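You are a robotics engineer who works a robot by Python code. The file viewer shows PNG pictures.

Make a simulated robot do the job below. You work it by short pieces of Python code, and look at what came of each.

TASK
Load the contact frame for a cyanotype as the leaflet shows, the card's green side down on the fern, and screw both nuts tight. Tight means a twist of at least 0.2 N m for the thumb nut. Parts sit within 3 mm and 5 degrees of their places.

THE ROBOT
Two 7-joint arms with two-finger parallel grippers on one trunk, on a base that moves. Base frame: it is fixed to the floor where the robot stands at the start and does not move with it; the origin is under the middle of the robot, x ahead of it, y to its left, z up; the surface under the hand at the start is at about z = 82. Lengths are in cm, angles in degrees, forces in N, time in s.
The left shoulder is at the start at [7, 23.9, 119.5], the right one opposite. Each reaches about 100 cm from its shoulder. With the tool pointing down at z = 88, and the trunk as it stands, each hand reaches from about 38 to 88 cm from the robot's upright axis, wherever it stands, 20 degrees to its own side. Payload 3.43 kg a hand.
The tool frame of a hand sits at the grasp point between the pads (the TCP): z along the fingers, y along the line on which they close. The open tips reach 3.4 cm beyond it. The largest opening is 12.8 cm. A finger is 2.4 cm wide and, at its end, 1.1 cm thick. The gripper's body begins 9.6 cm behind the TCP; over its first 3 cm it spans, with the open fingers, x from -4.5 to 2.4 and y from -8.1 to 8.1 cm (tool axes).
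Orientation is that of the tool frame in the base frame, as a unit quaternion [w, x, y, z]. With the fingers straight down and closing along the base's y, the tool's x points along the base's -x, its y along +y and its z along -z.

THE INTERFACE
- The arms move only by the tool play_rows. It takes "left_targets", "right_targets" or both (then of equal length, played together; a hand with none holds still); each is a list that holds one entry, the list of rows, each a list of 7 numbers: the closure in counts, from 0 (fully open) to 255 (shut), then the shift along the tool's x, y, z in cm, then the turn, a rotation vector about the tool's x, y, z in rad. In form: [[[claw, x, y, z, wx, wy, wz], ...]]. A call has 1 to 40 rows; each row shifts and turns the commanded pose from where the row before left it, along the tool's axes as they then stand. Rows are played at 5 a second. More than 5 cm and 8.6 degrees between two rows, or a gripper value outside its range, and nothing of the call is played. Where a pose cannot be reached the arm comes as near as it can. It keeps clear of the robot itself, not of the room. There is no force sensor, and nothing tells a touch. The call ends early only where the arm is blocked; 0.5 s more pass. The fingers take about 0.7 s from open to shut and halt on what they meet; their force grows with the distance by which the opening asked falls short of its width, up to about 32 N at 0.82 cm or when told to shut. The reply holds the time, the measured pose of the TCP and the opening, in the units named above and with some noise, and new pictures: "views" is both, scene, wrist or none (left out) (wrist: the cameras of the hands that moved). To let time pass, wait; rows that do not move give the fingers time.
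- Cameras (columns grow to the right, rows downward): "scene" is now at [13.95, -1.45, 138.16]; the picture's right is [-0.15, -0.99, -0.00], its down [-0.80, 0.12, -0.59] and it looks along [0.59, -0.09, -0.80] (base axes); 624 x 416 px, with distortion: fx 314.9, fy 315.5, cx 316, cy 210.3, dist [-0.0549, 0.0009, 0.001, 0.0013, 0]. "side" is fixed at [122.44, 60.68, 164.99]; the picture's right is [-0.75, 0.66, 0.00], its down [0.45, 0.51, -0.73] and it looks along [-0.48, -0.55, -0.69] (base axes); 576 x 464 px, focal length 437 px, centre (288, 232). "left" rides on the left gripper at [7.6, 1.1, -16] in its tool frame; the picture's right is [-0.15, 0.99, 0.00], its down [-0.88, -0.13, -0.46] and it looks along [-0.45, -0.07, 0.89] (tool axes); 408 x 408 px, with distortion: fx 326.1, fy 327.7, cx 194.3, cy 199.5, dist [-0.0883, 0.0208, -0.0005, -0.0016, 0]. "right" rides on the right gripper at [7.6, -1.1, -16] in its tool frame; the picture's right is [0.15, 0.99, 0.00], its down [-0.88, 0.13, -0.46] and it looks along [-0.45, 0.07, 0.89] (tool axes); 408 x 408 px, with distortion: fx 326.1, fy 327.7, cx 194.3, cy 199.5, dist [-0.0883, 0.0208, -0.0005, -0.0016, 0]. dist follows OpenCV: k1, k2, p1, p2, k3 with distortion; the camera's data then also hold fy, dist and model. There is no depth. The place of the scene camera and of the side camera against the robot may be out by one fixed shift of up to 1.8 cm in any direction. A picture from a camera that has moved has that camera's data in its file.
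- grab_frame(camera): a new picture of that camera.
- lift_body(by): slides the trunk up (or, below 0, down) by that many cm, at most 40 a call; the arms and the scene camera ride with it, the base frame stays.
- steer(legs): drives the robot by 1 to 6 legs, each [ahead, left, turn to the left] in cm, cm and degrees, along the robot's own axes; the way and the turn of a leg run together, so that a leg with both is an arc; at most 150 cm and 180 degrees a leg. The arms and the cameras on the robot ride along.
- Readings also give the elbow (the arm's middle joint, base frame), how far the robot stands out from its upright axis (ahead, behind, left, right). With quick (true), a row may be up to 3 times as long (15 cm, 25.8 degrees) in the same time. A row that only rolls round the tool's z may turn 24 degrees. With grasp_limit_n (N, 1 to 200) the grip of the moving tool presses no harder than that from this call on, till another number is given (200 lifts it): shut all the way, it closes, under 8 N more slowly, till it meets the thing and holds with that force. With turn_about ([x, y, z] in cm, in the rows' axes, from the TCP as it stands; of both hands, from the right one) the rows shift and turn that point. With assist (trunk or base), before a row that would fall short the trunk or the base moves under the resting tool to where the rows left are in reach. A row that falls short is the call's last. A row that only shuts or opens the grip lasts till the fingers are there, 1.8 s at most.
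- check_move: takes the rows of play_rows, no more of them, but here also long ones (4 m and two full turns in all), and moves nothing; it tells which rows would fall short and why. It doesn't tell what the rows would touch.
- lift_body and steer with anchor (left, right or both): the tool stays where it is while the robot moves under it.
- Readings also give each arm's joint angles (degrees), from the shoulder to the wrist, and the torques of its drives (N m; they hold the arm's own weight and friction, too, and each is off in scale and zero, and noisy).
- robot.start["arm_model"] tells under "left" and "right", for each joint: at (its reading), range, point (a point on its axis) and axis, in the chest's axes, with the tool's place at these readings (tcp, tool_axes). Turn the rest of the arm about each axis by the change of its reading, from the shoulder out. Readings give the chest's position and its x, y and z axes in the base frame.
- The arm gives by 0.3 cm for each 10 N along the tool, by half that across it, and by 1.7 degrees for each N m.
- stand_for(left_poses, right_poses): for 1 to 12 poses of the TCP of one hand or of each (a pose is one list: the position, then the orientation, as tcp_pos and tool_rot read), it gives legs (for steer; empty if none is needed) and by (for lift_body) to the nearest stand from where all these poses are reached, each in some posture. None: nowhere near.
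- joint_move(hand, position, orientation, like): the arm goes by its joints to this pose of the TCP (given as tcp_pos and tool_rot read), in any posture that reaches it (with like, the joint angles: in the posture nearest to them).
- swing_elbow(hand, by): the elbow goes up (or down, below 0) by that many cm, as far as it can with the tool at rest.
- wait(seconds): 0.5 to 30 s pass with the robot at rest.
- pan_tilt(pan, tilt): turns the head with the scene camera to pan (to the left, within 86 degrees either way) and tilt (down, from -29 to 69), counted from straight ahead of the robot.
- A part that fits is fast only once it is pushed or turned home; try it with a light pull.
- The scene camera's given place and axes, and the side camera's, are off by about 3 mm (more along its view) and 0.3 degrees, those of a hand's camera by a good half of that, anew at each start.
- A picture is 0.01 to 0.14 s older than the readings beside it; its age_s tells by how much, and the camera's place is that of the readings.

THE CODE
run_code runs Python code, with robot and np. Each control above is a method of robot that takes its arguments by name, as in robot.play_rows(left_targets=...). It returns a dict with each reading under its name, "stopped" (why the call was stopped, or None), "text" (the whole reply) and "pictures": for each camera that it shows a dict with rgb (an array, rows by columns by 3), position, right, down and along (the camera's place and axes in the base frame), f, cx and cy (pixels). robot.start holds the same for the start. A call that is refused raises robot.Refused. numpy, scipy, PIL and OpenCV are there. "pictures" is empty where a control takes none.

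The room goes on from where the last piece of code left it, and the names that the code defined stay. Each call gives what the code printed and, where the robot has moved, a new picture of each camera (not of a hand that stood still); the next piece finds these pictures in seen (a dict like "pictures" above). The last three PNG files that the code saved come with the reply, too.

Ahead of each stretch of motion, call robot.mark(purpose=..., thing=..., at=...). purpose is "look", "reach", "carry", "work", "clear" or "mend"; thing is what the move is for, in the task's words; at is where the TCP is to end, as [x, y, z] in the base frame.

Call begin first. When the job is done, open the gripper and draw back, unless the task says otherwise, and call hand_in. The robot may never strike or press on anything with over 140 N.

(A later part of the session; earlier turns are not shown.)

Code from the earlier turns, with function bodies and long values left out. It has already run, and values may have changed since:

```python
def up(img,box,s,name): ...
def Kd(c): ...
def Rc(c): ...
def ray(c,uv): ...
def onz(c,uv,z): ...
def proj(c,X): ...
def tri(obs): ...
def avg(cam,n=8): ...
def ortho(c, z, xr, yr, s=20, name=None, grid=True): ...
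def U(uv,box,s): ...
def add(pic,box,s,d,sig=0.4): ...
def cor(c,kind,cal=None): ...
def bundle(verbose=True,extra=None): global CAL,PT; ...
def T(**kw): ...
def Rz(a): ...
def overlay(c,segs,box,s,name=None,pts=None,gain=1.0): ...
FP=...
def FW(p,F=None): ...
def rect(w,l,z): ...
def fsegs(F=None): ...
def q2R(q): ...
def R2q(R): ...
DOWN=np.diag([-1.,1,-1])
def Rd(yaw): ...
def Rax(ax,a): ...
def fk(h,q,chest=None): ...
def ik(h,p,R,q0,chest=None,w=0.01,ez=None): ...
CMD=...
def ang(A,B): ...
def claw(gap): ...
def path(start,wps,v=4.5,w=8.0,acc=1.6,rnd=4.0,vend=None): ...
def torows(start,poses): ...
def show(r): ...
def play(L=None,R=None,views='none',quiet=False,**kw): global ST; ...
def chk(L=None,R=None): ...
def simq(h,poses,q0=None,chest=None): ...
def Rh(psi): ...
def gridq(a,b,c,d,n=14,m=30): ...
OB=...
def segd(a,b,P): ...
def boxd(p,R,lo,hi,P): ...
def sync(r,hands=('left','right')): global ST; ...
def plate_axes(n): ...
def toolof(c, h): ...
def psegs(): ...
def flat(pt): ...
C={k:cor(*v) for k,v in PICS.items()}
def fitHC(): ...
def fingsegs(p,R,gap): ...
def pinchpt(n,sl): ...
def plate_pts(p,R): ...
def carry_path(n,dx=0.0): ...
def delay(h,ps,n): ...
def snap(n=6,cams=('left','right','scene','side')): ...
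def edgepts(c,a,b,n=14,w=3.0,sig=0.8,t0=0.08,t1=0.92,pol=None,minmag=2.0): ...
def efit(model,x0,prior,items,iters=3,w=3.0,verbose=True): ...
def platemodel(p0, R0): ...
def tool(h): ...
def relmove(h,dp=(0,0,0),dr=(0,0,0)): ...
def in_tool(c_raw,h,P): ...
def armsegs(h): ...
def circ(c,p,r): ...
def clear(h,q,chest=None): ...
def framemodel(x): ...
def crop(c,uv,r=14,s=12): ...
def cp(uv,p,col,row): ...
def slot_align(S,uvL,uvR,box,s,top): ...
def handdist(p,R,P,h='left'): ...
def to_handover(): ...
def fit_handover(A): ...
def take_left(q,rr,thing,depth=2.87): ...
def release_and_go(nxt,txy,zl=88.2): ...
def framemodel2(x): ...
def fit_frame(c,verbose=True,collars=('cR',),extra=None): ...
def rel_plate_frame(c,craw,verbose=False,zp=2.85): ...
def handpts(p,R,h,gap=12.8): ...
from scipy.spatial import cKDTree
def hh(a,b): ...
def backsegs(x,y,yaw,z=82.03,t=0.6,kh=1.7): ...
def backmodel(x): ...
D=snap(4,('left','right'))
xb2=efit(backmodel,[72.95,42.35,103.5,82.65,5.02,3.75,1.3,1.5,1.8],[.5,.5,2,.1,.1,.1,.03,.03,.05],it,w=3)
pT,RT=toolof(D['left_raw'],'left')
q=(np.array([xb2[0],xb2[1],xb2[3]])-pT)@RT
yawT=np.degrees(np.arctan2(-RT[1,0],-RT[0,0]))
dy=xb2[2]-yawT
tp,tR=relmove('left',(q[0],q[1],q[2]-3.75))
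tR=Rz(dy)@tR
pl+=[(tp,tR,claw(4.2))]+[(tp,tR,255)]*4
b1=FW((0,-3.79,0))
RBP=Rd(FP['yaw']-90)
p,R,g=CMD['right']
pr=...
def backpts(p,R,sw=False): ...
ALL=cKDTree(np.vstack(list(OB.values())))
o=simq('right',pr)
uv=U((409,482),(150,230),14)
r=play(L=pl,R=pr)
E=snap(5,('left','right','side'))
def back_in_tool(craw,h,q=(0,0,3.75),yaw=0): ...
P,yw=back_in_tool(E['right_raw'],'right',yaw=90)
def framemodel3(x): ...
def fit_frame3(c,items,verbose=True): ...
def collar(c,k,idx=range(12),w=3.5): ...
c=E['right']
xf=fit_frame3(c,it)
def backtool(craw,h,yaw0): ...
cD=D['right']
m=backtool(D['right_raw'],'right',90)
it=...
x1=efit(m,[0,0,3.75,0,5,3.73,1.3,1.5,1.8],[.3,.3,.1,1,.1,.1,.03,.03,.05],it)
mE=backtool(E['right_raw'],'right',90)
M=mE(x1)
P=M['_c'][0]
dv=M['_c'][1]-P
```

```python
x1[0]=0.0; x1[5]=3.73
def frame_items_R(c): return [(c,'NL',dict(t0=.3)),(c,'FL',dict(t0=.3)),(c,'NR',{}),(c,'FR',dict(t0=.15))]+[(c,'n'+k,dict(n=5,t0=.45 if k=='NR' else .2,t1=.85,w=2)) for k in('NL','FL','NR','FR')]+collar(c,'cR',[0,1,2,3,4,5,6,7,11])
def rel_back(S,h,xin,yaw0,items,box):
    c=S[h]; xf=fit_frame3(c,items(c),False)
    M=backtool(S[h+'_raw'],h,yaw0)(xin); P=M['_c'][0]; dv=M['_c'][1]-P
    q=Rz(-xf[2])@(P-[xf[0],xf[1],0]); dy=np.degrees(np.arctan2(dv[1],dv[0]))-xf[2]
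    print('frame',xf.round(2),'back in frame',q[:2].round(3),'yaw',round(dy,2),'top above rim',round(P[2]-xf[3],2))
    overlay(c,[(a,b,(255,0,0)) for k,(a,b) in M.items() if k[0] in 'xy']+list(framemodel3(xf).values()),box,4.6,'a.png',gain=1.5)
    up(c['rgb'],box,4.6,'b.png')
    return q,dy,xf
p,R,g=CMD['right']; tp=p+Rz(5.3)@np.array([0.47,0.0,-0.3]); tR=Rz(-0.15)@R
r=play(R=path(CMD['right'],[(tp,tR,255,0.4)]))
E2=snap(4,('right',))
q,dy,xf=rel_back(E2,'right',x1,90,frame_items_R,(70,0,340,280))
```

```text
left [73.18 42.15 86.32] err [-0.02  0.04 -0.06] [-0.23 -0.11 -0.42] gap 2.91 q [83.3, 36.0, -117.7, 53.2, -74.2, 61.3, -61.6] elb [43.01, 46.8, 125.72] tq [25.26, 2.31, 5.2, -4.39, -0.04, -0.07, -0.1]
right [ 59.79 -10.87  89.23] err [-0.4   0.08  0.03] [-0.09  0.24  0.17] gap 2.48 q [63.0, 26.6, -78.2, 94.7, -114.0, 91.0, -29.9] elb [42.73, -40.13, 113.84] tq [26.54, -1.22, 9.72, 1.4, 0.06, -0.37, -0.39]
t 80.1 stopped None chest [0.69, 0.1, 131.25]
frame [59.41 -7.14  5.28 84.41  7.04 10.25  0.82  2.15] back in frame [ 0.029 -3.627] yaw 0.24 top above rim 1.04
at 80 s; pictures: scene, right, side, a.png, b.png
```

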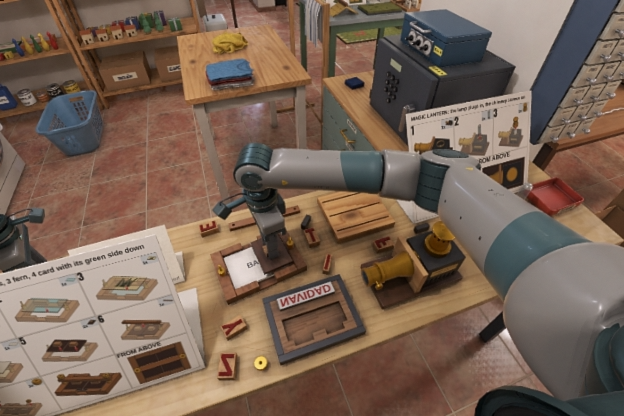

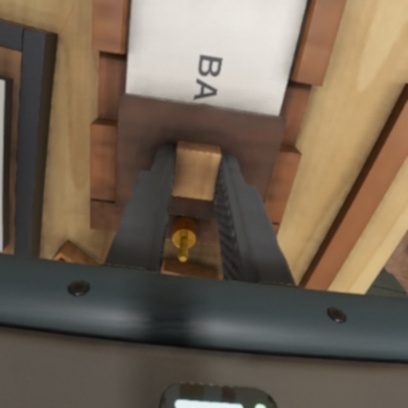

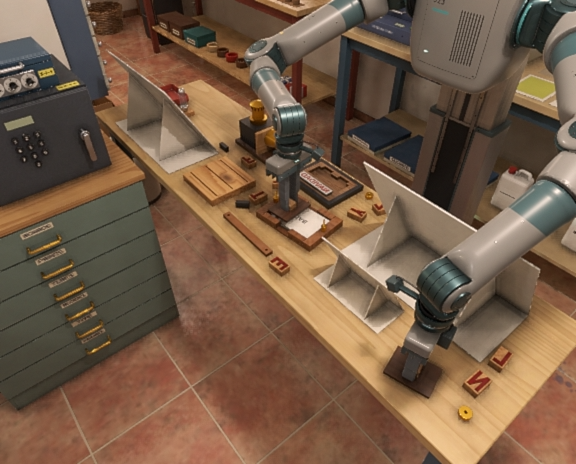

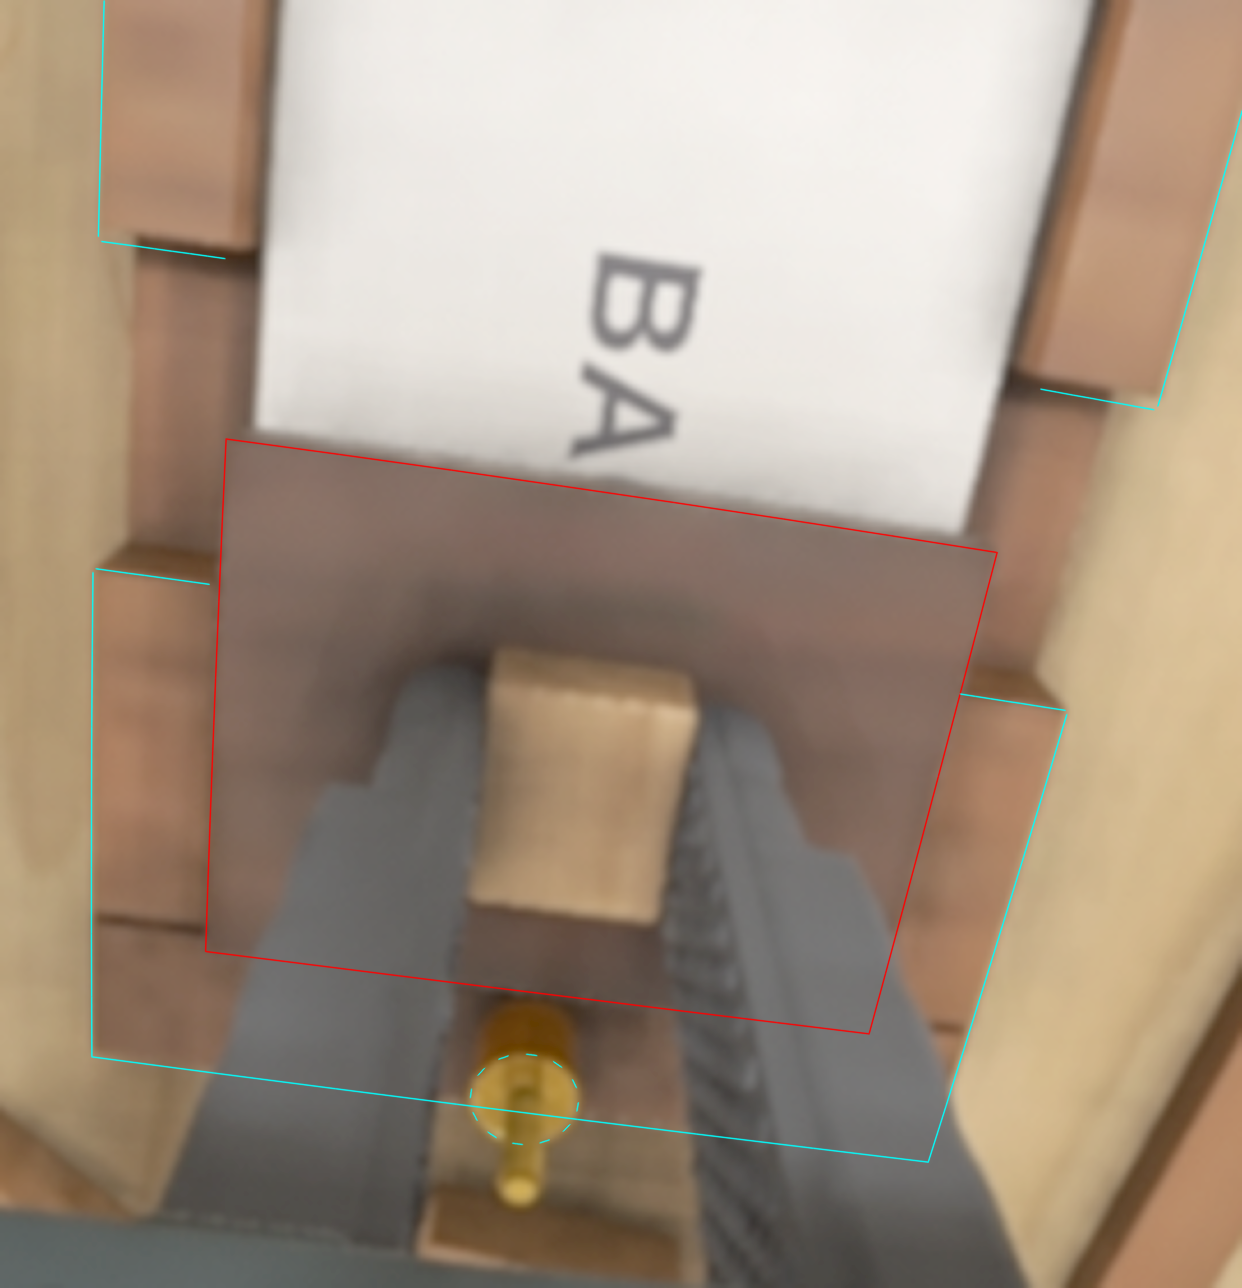

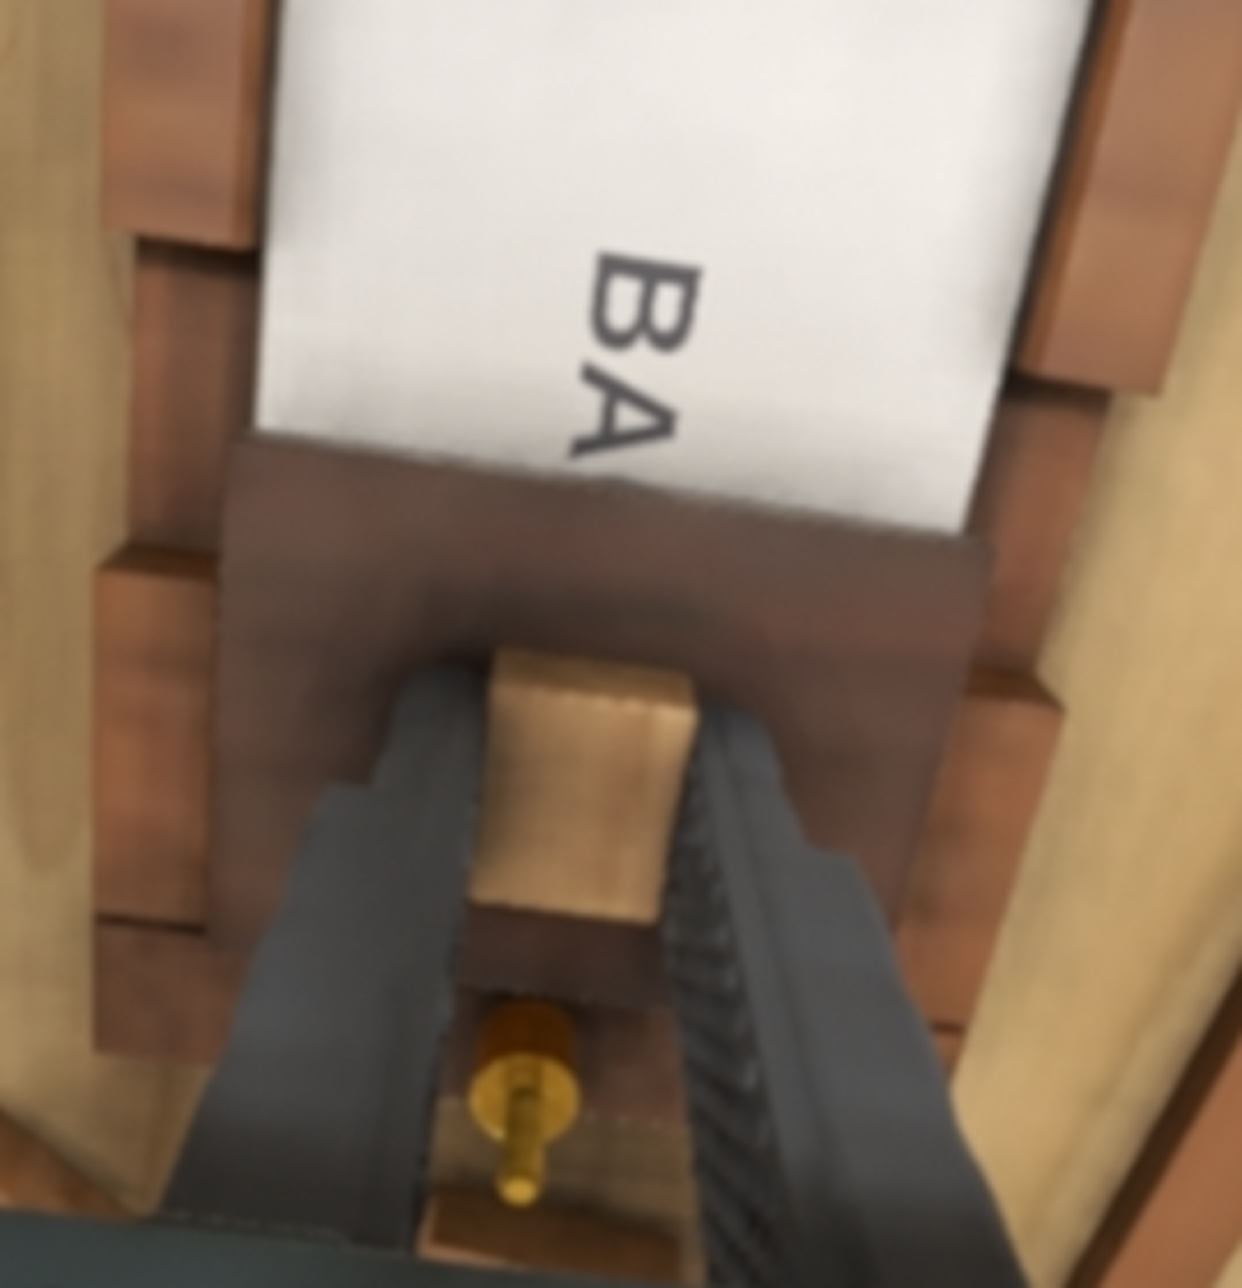

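```python
p,R,g=CMD['right']; tR=Rz(-0.15)@R
a=p+Rz(5.3)@np.array([-0.02,0,-0.95]); b=p+Rz(5.3)@np.array([-0.02,-0.22,-1.2])
r=play(R=path(CMD['right'],[(a,tR,255,0.35),(b,tR,255,0.2)],rnd=0.1))
E3=snap(4,('right','side'))
q,dy,xf=rel_back(E3,'right',x1,90,frame_items_R,(70,0,340,280))
```

```text
left [73.17 42.16 86.32] err [-0.03  0.05 -0.06] [-0.23 -0.11 -0.42] gap 2.91 q [83.2, 35.9, -117.7, 53.0, -74.1, 61.3, -61.7] elb [43.32, 46.6, 125.48] tq [24.05, 3.86, 3.82, -2.85, -0.12, -0.24, -0.03]
right [ 59.79 -11.04  87.97] err [-0.4   0.13 -0.03] [-0.09  0.24  0.32] gap 2.48 q [62.2, 26.6, -78.7, 93.9, -114.8, 89.9, -30.5] elb [42.63, -40.29, 113.23] tq [24.15, 1.03, 7.93, 0.29, -0.09, -0.08, -0.41]
t 81.5 stopped None chest [0.65, 0.13, 131.26]
frame [59.39 -7.14  5.21 84.59  7.   10.25  0.81  2.21] back in frame [ 0.041 -3.897] yaw 0.26 top above rim -0.29
at 82 s; pictures: scene, right, side, a.png, b.png
```

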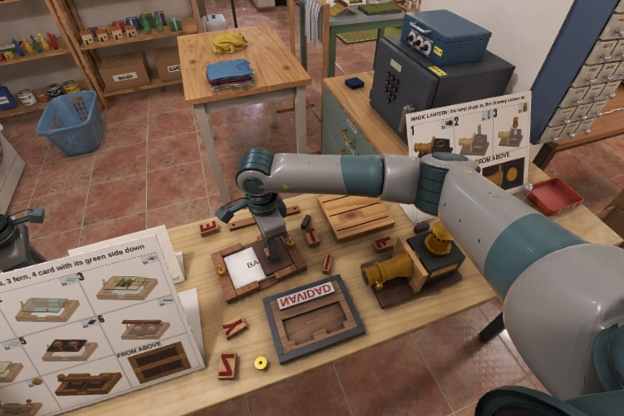

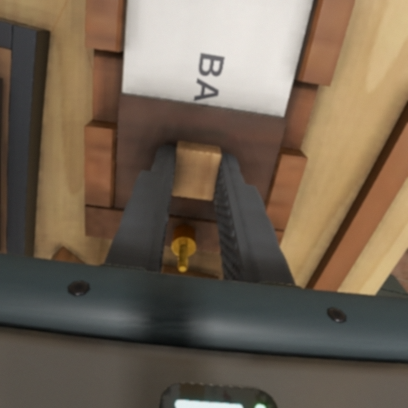

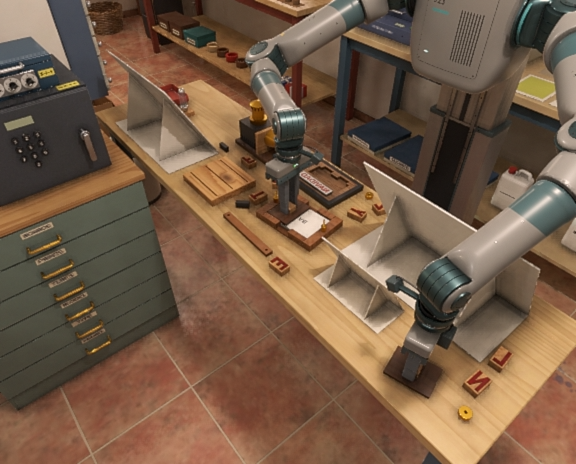

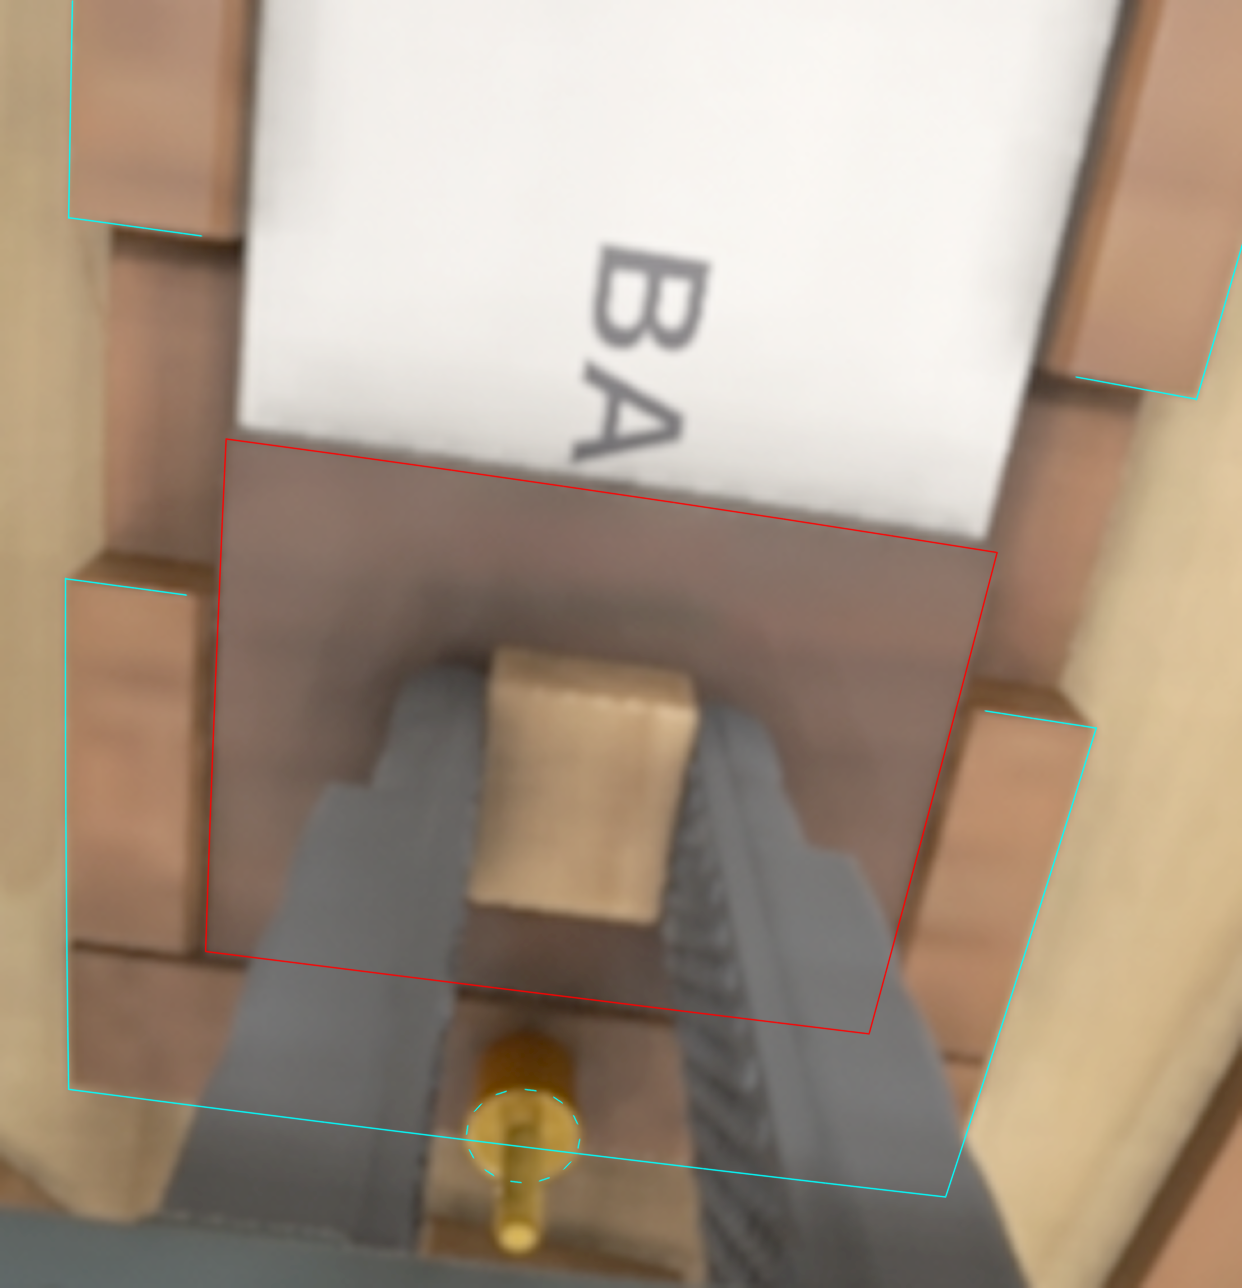

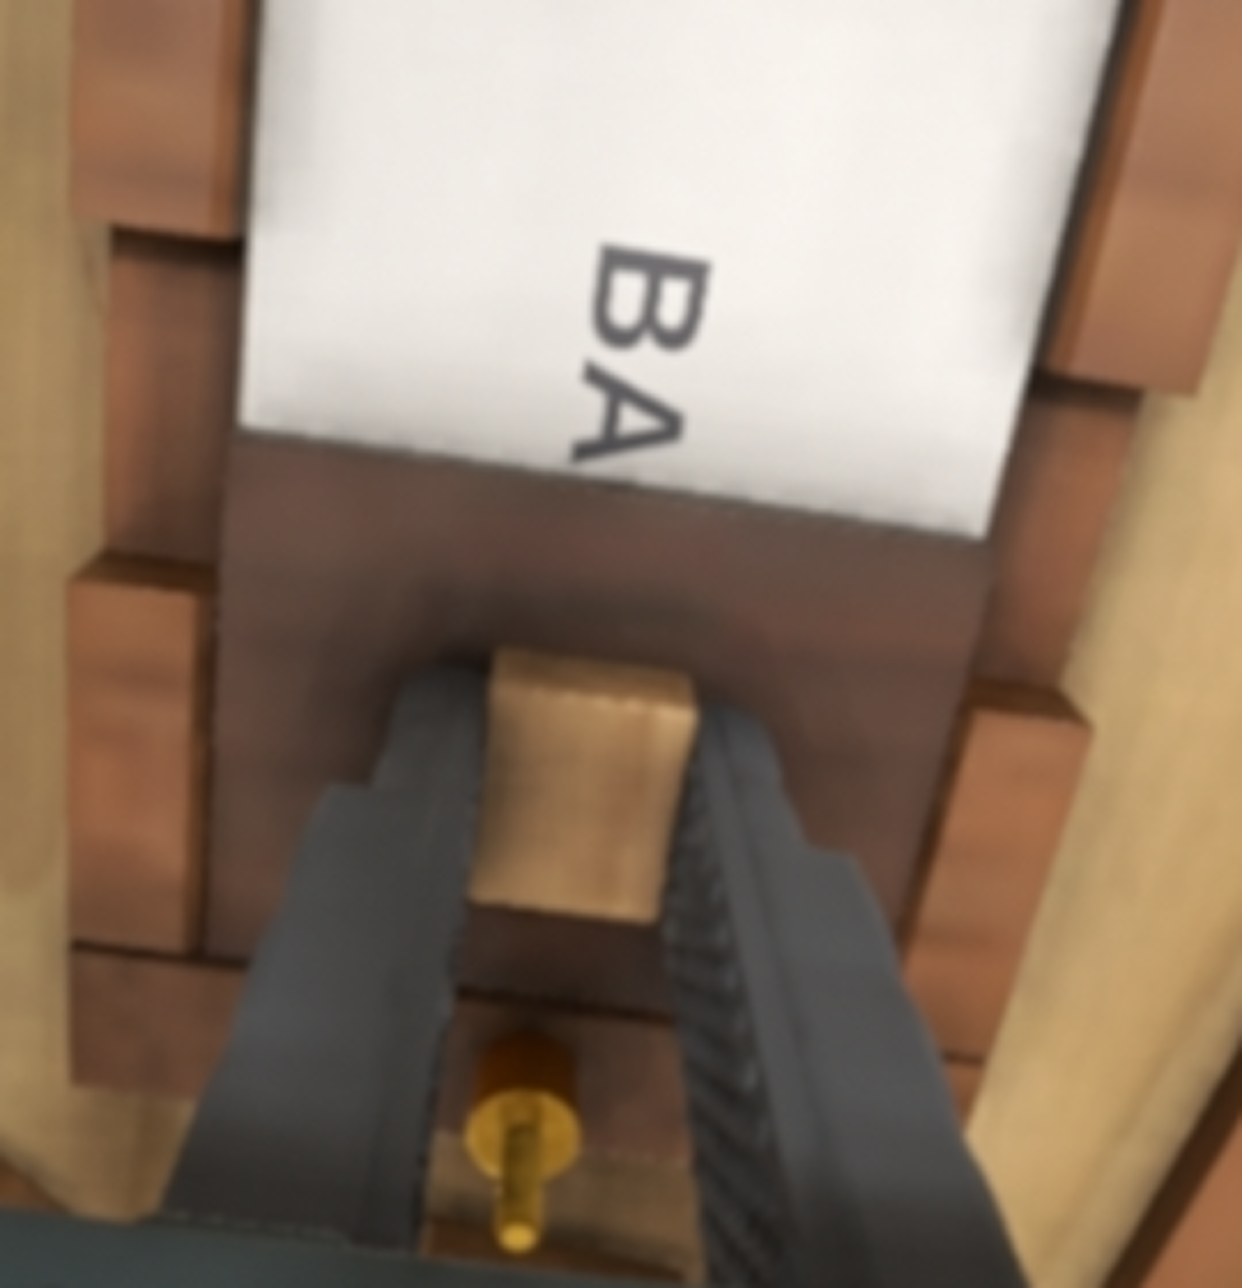

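```python
p,R,g=CMD['right']; RBAR=Rd(-92.2)
pr0=[(p,R,claw(4.0))]
pr=path((p,R,claw(4.0)),[(p+[0,0,3],R,claw(4),1.5),(p+[1,-1,8],R),([73.4,-19,97],RBAR,claw(4.5))],rnd=3)
b2=FW((0,3.72,0)); RB2P=Rd(FP['yaw']); print(b2)
p,R,g=CMD['left']
pl=path(CMD['left'],[(p+[0,0,2],R,255,1.5),([73,41,104],R,255),([70,14,105],Rd(45)),([b2[0]+1,b2[1],102],RB2P),([b2[0],b2[1],95],RB2P),([b2[0],b2[1],89.6],RB2P,255,2.0)],rnd=5)
pr2=pr+[pr[-1]]*(len(pl)-len(pr))
print(len(pl),[hh(a,b) for a,b in zip(pl,pr2)])
print([round(float(ALL.query(backpts(a[0],a[1],True))[0].min()),1) for a in pl])
o=simq('left',pl); print([clear('left',x[0]) for x in o][-12:], o[-1][0].round(0), o[-1][2][3].round(0))
rc=chk(L=pl,R=pr)
```

```text
[59.024442   -3.51608455  0.        ]
24 [35.6, 35.6, 35.5, 35.5, 35.9, 36.0, 35.1, 32.9, 29.8, 26.5, 23.5, 20.9, 18.0, 13.9, 10.1, 7.7, 5.1, 3.6, 5.1, 5.0, 5.1, 5.1, 5.1, 5.3]
[8.5, 7.9, 6.6, 5.0, 3.6, 3.9, 4.3, 4.5, 4.6, 4.7, 4.8, 4.9, 5.0, 4.8, 4.3, 3.8, 5.3, 8.8, 10.6, 10.6, 10.3, 10.1, 10.0, 10.0]
[(6.0, 'small', 'fing'), (5.8, 'small', 'fing'), (5.4, 'small', 'fing'), (5.7, 'leaflet', 'fing'), (4.8, 'leaflet', 'fing'), (4.5, 'leaflet', 'fing'), (4.8, 'leaflet', 'body'), (4.6, 'leaflet', 'body'), (4.5, 'leaflet', 'body'), (4.5, 'leaflet', 'body'), (4.8, 'leaflet', 'body'), (5.0, 'leaflet', 'body')] [  87.    6. -116.   84.  -90.   64.  -96.] [ 50.  26. 128.]
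every row is in reach
at 82 s; pictures: scene, side
```

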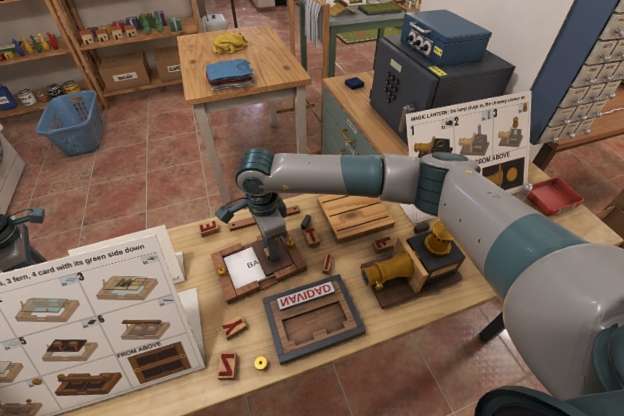

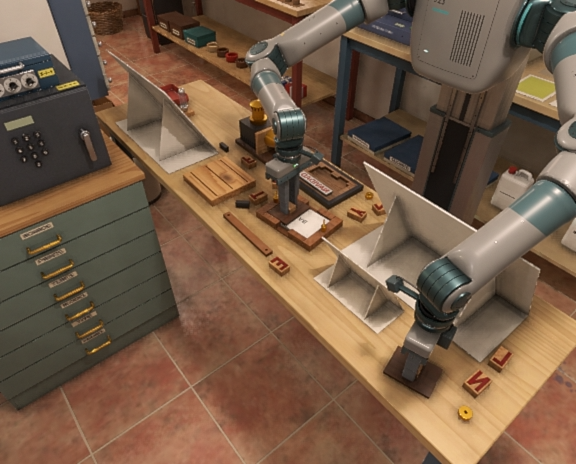

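```python
robot.mark(purpose="clear", thing="first back", at=[73.4,-19,97])
r=play(R=pr0,quiet=True)
robot.mark(purpose="carry", thing="second back", at=[b2[0],b2[1],88.0])
r=play(L=pl,R=pr)
print(clear('right',r['right_joint angles']),clear('left',r['left_joint angles']))
cD=E['left']; m=backtool(E['left_raw'],'left',0)
it=[(cD,'bx-',dict(w=2)),(cD,'y+',dict(t0=.05,t1=.4)),(cD,'y-',dict(t0=.62,t1=.95)),(cD,'x+',dict(t0=.3,t1=.7,n=8)),(cD,'kx+',dict(t0=.2,t1=.8,n=6))]
x2=efit(m,[0,0,3.75,0,5.02,3.73,1.3,1.5,1.8],[.3,.3,.1,1,.05,.03,.03,.03,.05],it); print(x2.round(3))
F1=snap(5,('left','side'))
M=backtool(F1['left_raw'],'left',0)(x2)
overlay(F1['left'],fsegs()+[(a,b,(255,0,0)) for k,(a,b) in M.items() if k[0] in 'xyk'],(40,20,340,290),4.4,'a.png',gain=1.6)
overlay(F1['left'],[],(40,20,340,290),4.4,'b.png',gain=1.6)
overlay(cD,[v for k,v in m(x2).items() if k!='_c'],(100,70,300,250),5,'c.png',gain=1.5);
```

```text
left [59.12 -3.59 89.52] err [ 0.1  -0.07 -0.08] [-0.22 -0.13 -0.06] gap 2.91 q [87.3, 6.6, -115.0, 85.6, -91.2, 64.2, -94.8] elb [49.97, 25.73, 128.01] tq [25.72, 0.07, 8.85, -1.57, 0.0, -0.03, 0.02]
right [ 73.07 -18.84  96.88] err [-0.33  0.16 -0.12] [-0.15  0.49  0.42] gap 4.4 q [73.0, 24.9, -74.2, 70.1, -107.5, 92.7, -45.5] elb [45.84, -39.05, 120.2] tq [30.17, -1.26, 9.08, 0.86, 0.11, -0.3, -0.29]
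t 87.9 stopped None chest [0.65, -0.13, 131.26]
(15.9, 'lantern', 'upper') (4.7, 'leaflet', 'body')
bx-:8/-0.09/0.63 y+:1/-0.14/0.00 y-:3/-0.13/0.89
[-0.173  0.237  3.698 -2.68   5.016  3.759  1.3    1.5    1.8  ]
at 88 s; pictures: scene, right, left, side, a.png, b.png, c.png
```

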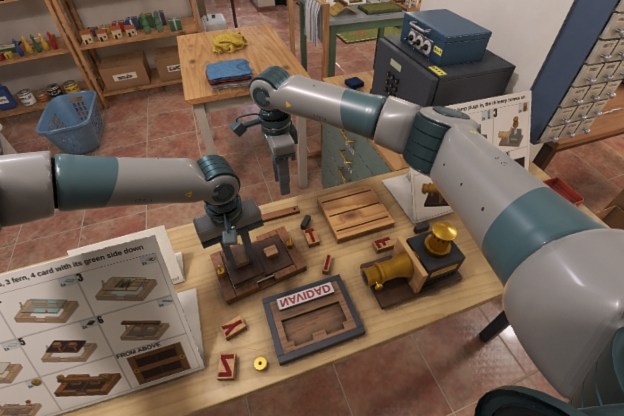

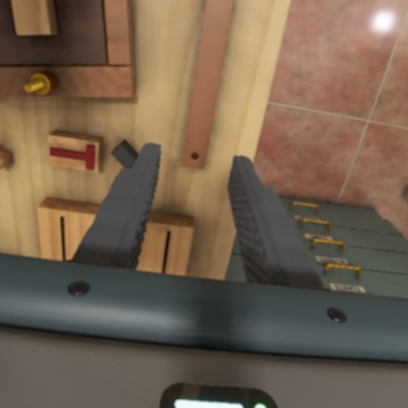

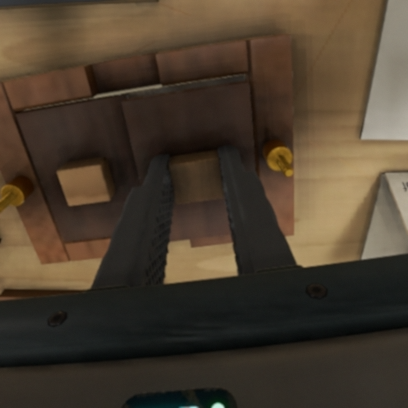

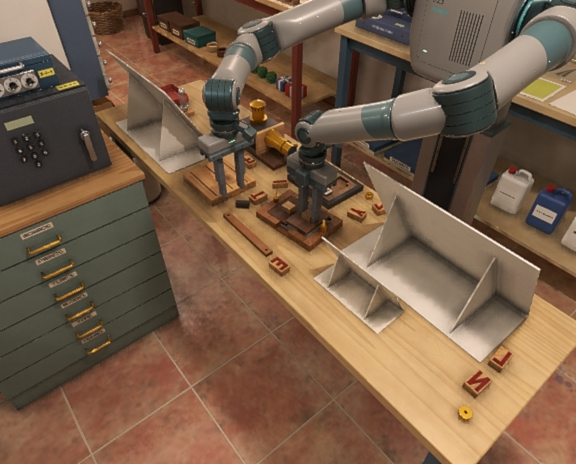

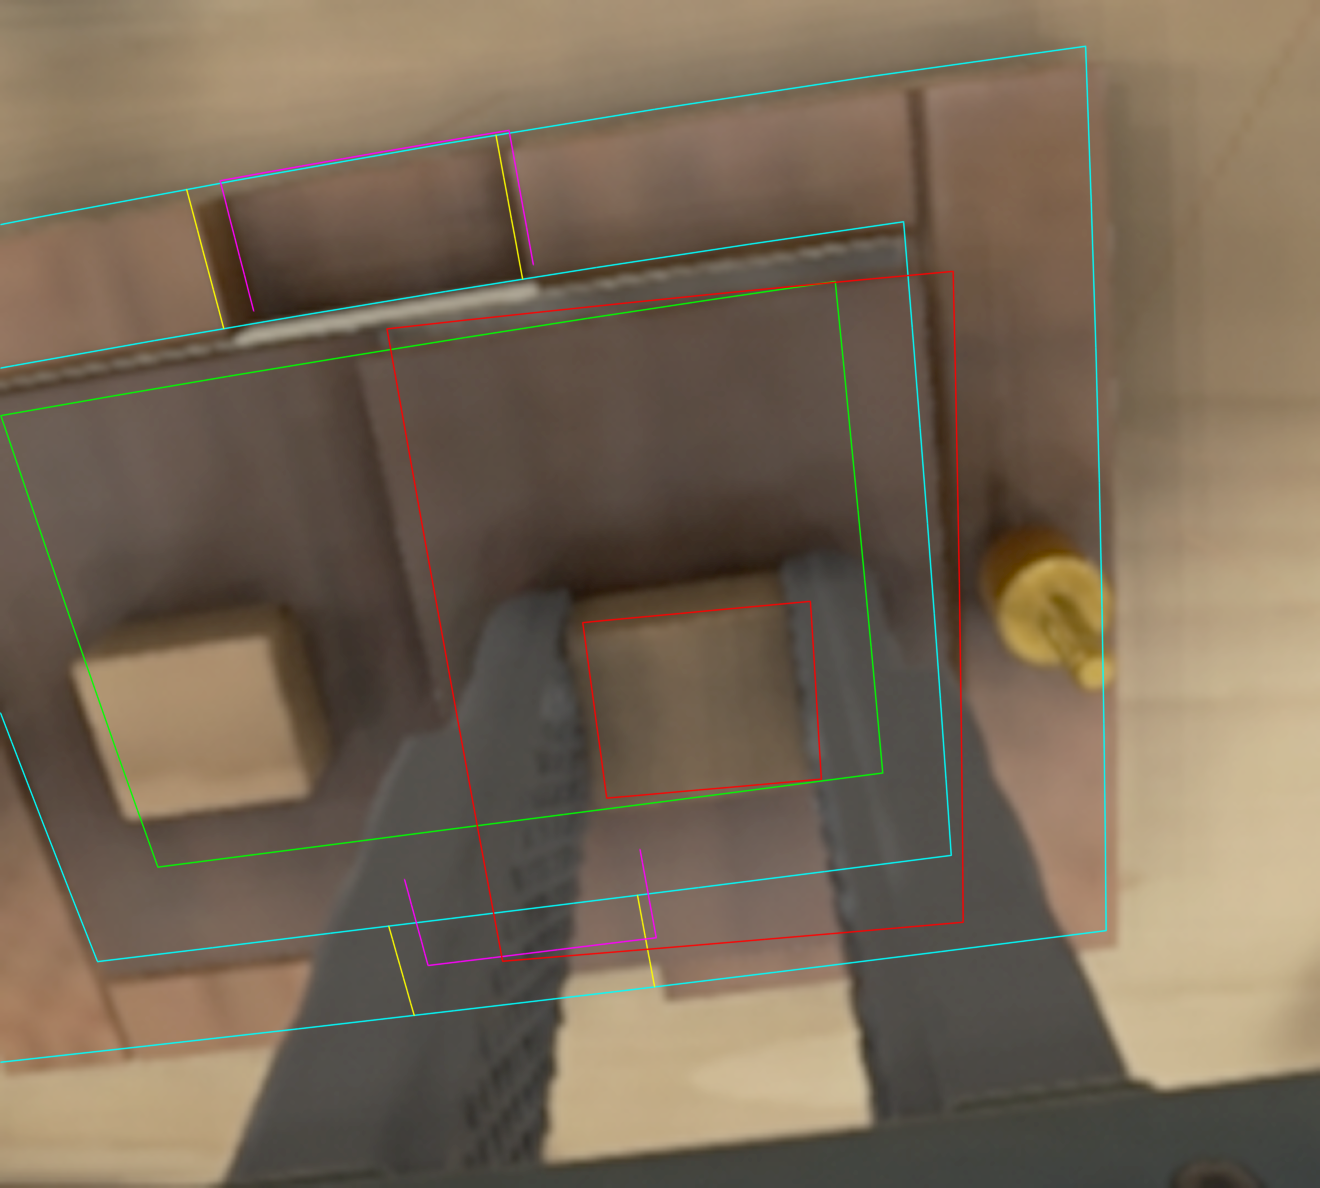

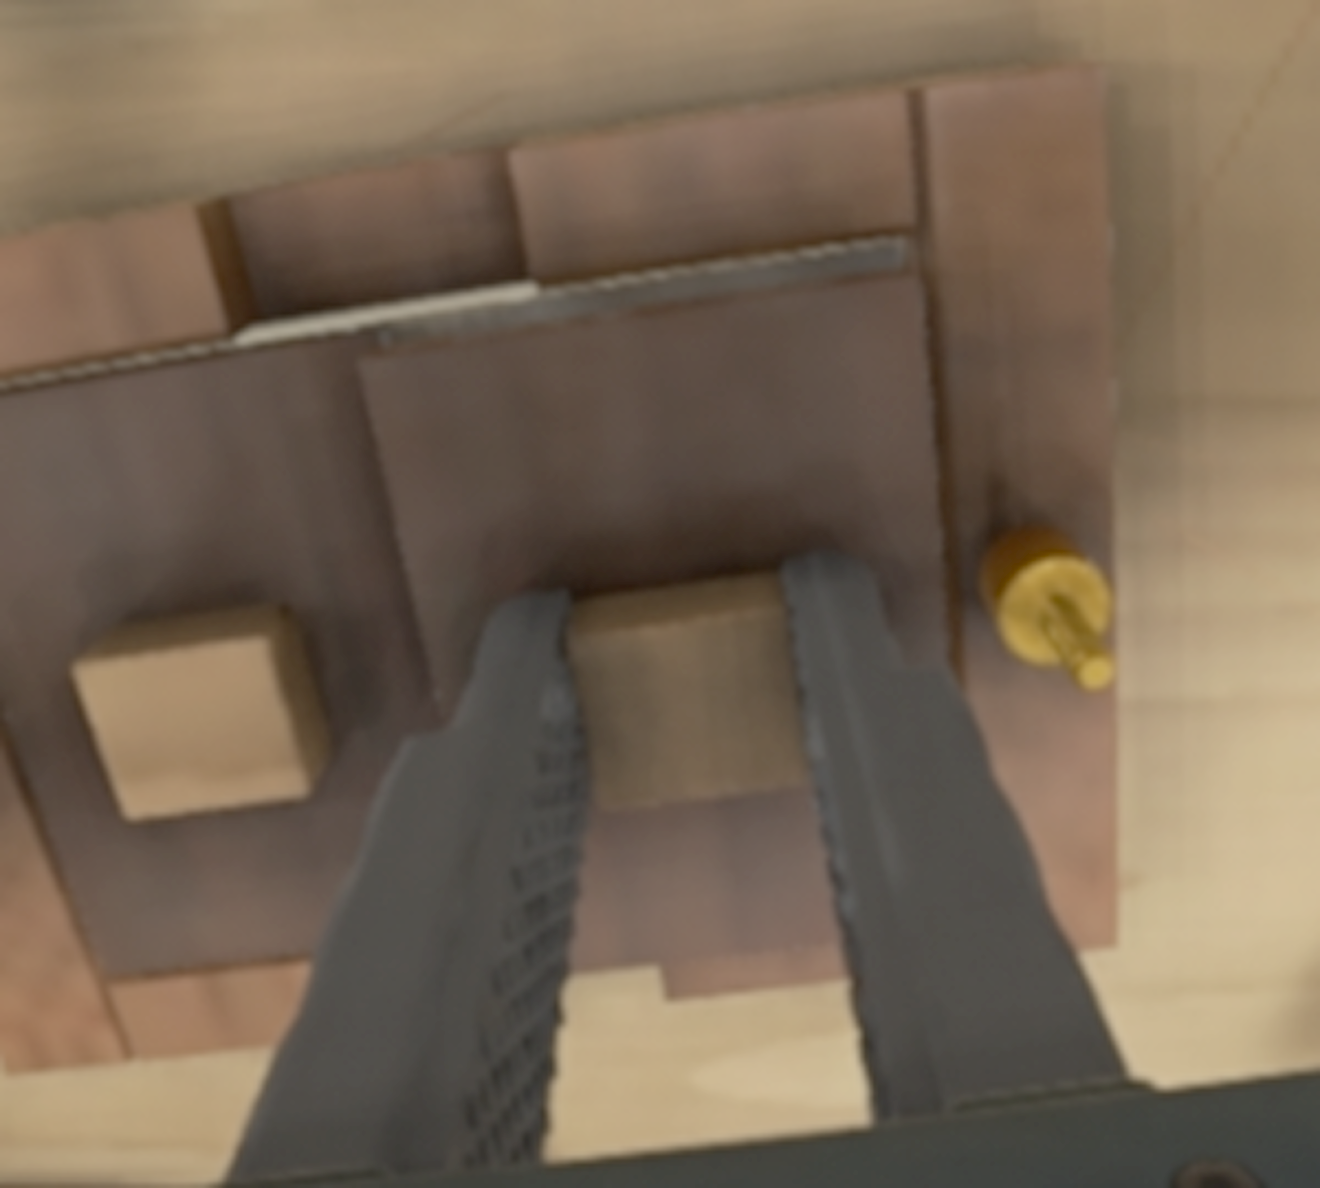

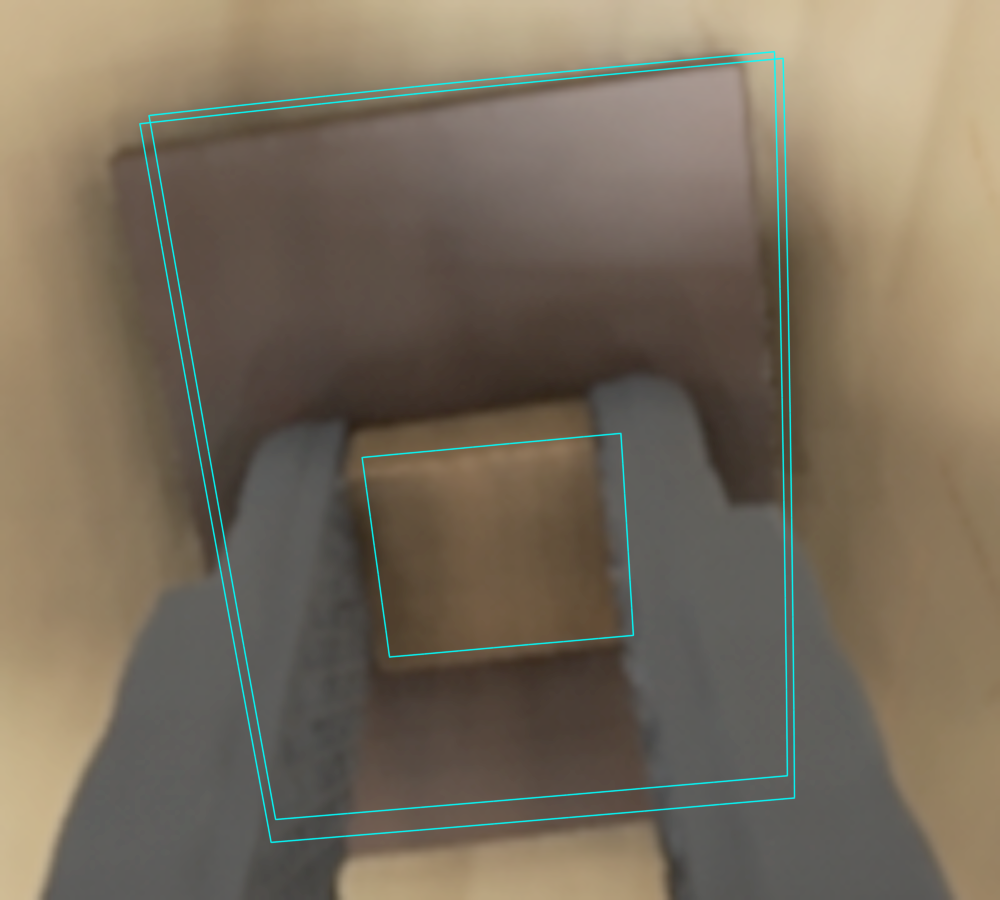

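```python
it=[(cD,'bx-',dict(w=2.5)),(cD,'y+',dict(t0=.05,t1=.4)),(cD,'y-',dict(t0=.62,t1=.95)),(cD,'x+',dict(t0=.3,t1=.7,n=8)),(cD,'kx+',dict(t0=.2,t1=.8,n=6))]
it=[(cD,'bx-',dict(w=2.5)),(cD,'y+',dict(t0=.05,t1=.4)),(cD,'y-',dict(t0=.05,t1=.4)),(cD,'x+',dict(t0=.3,t1=.7,n=8)),(cD,'kx+',dict(t0=.2,t1=.8,n=6))]
# edge directions: y+ runs x+ -> x-, y- runs x- -> x+
it[1]=(cD,'y+',dict(t0=.62,t1=.95))
x2=efit(m,[-0.33,0,3.75,0,5.02,3.73,1.3,1.5,1.8],[.3,.3,.1,1,.05,.03,.03,.03,.05],it); print(x2.round(3))
cF=F1['left']; mF=backtool(F1['left_raw'],'left',0)
it=[(cF,'x-',dict(w=2,minmag=1)),(cF,'y+',dict(t0=.62,t1=.95,w=1.5,minmag=1)),(cF,'y-',dict(t0=.05,t1=.4,w=2,minmag=1)),(cF,'x+',dict(t0=.45,t1=.7,n=8,w=2,minmag=0.7)),(cF,'kx+',dict(t0=.2,t1=.8,n=6,w=2,minmag=.7))]
x2b=efit(mF,x2,[.3,.3,.1,1,.05,.03,.03,.03,.05],it); print(x2b.round(3))
def frame_items_L(c): return [(c,'NL',{}),(c,'NR',dict(t0=.3)),(c,'L',dict(t1=.3,n=6)),(c,'L',dict(t0=.6,n=6)),(c,'FL',dict(t0=.6,t1=.95,n=6)),(c,'FR',dict(t1=.55,n=8))]+[(c,'n'+k,dict(n=5,t0=.2,t1=.85,w=2)) for k in('NL','NR')]+collar(c,'cL',[0,1,5,6,7,8,9,10,11])
FP.update(x=59.55,y=-7.03)
xf=fit_frame3(cF,frame_items_L(cF)); print(xf.round(3))
M=mF(x2b); P=M['_c'][0]; dv=M['_c'][1]-P
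print('back2 in frame',(Rz(-xf[2])@(P-[xf[0],xf[1],0])).round(3),'yaw',np.degrees(np.arctan2(dv[1],dv[0]))-xf[2],'top above rim',P[2]-xf[3])
F=dict(FP,x=xf[0],y=xf[1],yaw=xf[2]); pb=FW((0,-3.87,xf[3]-0.22),F)
it=[(cF,k,dict(t0=.15,t1=.85,n=8,w=2.5)) for k in('kx+','kx-','ky+','ky-')]
xk=efit(backmodel,[pb[0],pb[1],xf[2],pb[2],5,3.73,1.3,1.5,1.8],[.3,.3,1,.02,.01,.01,.05,.05,.02],it); print('back1 in frame',(Rz(-xf[2])@(np.r_[xk[:2],0]-[xf[0],xf[1],0])).round(3),xk.round(2))
overlay(cF,list(framemodel3(xf).values())+[(a,b,(255,0,0)) for k,(a,b) in M.items() if k[0] in 'xyk']+[(a,b,(0,255,0)) for a,b in backmodel(xk).values()],(40,20,340,290),4.4,'a.png',gain=1.6);
```

```text
bx-:13/+0.00/0.22 y+:12/-0.06/0.73 y-:9/+0.10/0.40 x+:8/-0.04/0.05 kx+:6/+0.04/0.15
[-0.355  0.017  3.679  0.394  5.093  3.755  1.268  1.5    1.76 ]
x-:11/-0.00/0.13 y+:14/-0.01/0.14 y-:14/-0.05/0.16 x+:8/-0.04/0.15 kx+:6/-0.07/0.21
[-0.289  0.032  3.596  0.191  5.114  3.772  1.282  1.5    1.779]
NL:14/+0.02/0.84 NR:13/-0.04/0.66 L:6/+0.09/0.54 L:6/-0.10/0.05 FL:6/-0.11/0.16 FR:8/+0.10/0.08 nNL:5/+0.12/0.10 nNR:5/+0.12/0.10 cL0:2/-0.43/0.15 cL5:2/-0.15/0.10 cL6:2/+0.14/0.00 cL7:2/+0.29/0.05 cL8:2/+0.30/0.05 cL9:2/-0.03/0.00 cL10:2/+0.09/0.00 cL11:2/-0.14/0.05
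[59.536 -7.066  5.179 84.707  7.01  10.251  0.781  2.211]
back2 in frame [ 0.191  3.662 86.078] yaw 0.3114703932348917 top above rim 1.3703025379726483
kx+:8/-0.01/0.06 kx-:8/+0.00/0.05 ky+:8/+0.03/0.12 ky-:8/-0.01/0.06
back1 in frame [ 0.079 -3.831  0.   ] [ 59.96 -10.87   5.33  84.49   5.     3.73   1.3    1.49   1.8 ]
at 88 s; pictures: a.png
```

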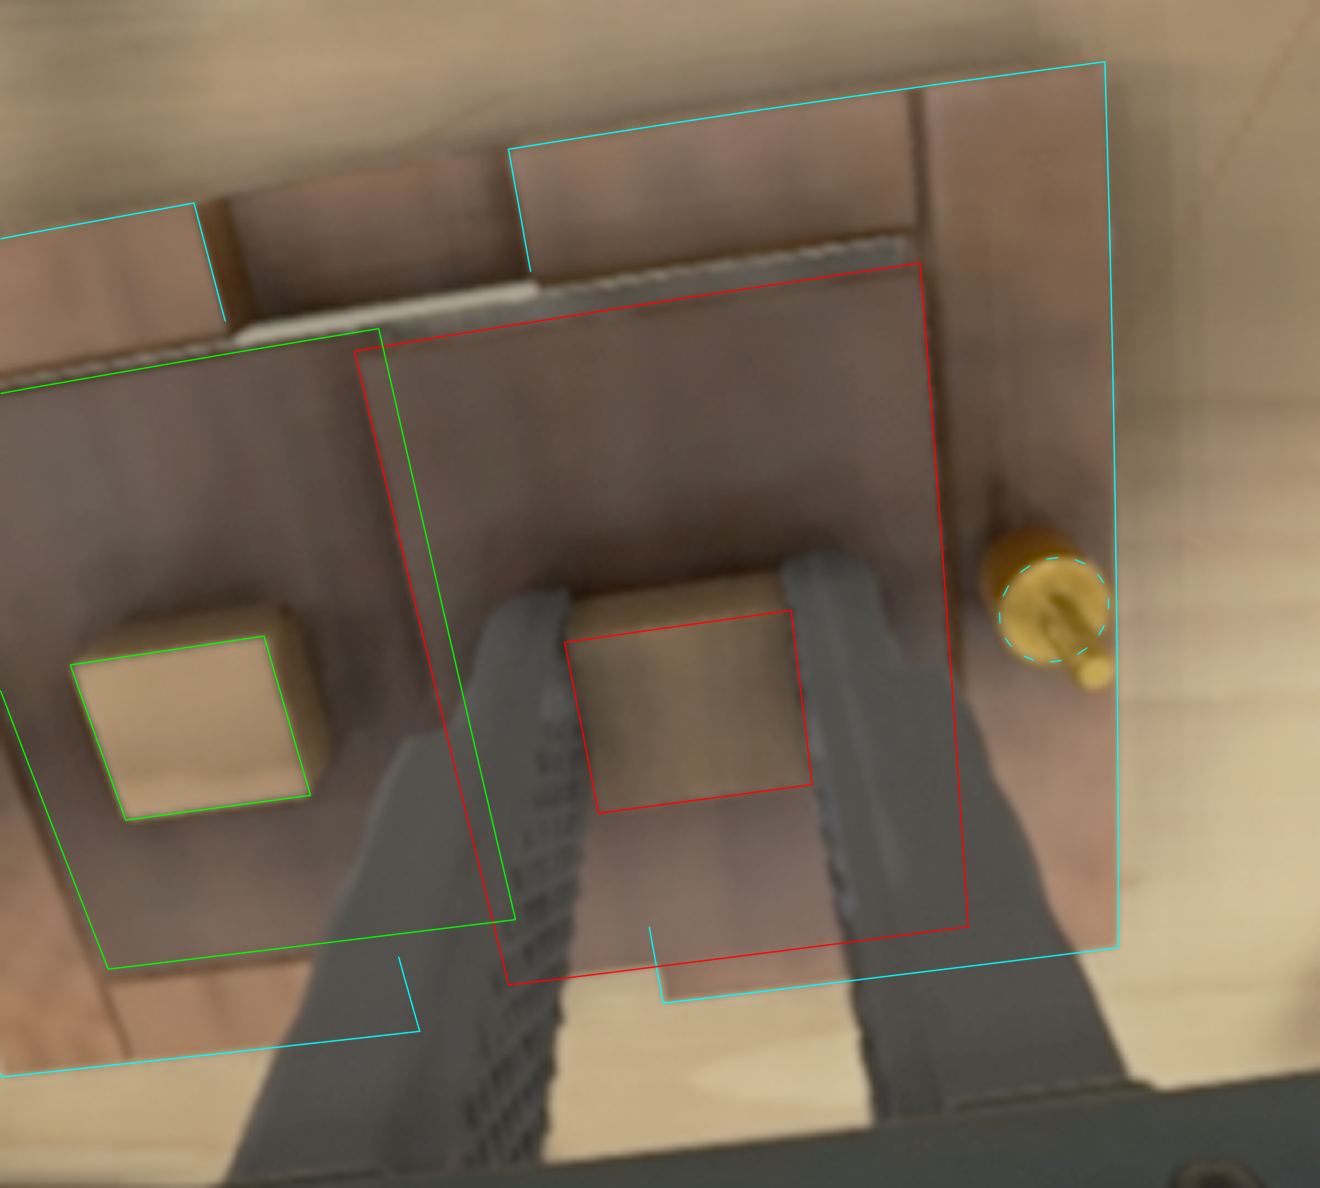

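```python
p,R,g=CMD['left']; tp=p+Rz(5.3)@np.array([-0.15,0.08,-0.5]); tR=Rz(-0.25)@R
r=play(L=path(CMD['left'],[(tp,tR,255,0.4)]))
F2=snap(6,('left',)); c=F2['left']
x2c=np.array([-0.31,0.025,3.66,0.25,5.03,3.75,1.3,1.5,1.8])
def frame_items_L(c): return [(c,'NL',dict(w=2)),(c,'NR',dict(t0=.35,w=2)),(c,'L',dict(t1=.3,n=6)),(c,'L',dict(t0=.6,n=6)),(c,'FL',dict(t0=.6,t1=.95,n=6)),(c,'FR',dict(t1=.55,n=8))]+[(c,'n'+k,dict(n=5,t0=.2,t1=.85,w=2)) for k in('NL','NR')]+collar(c,'cL',[0,1,5,6,7,8,9,10,11])
FP.update(x=59.45,y=-7.12)
q,dy,xf=rel_back(F2,'left',x2c,0,frame_items_L,(40,20,340,290))
overlay(c,[],(80,50,270,180),7,'b.png',gain=2.0);
```

```text
left [58.92 -3.57 89.13] err [ 0.05 -0.12  0.03] [-0.22 -0.12  0.19] gap 2.91 q [87.1, 6.6, -115.2, 85.8, -91.6, 64.0, -94.4] elb [49.58, 25.92, 127.95] tq [24.89, 0.4, 7.55, -1.19, -0.01, 0.03, 0.12]
right [ 73.09 -18.79  96.86] err [-0.31  0.21 -0.14] [-0.16  0.33  0.42] gap 4.4 q [72.9, 24.9, -74.2, 70.1, -107.5, 92.6, -45.5] elb [45.62, -38.89, 120.58] tq [30.36, -0.77, 9.03, 0.69, 0.15, -0.26, -0.33]
t 88.7 stopped None chest [0.65, -0.12, 131.26]
frame [59.47 -7.16  5.12 84.66  7.04 10.26  0.78  2.2 ] back in frame [0.067 3.706] yaw 0.49 top above rim 0.94
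at 89 s; pictures: scene, left, side, a.png, b.png
```

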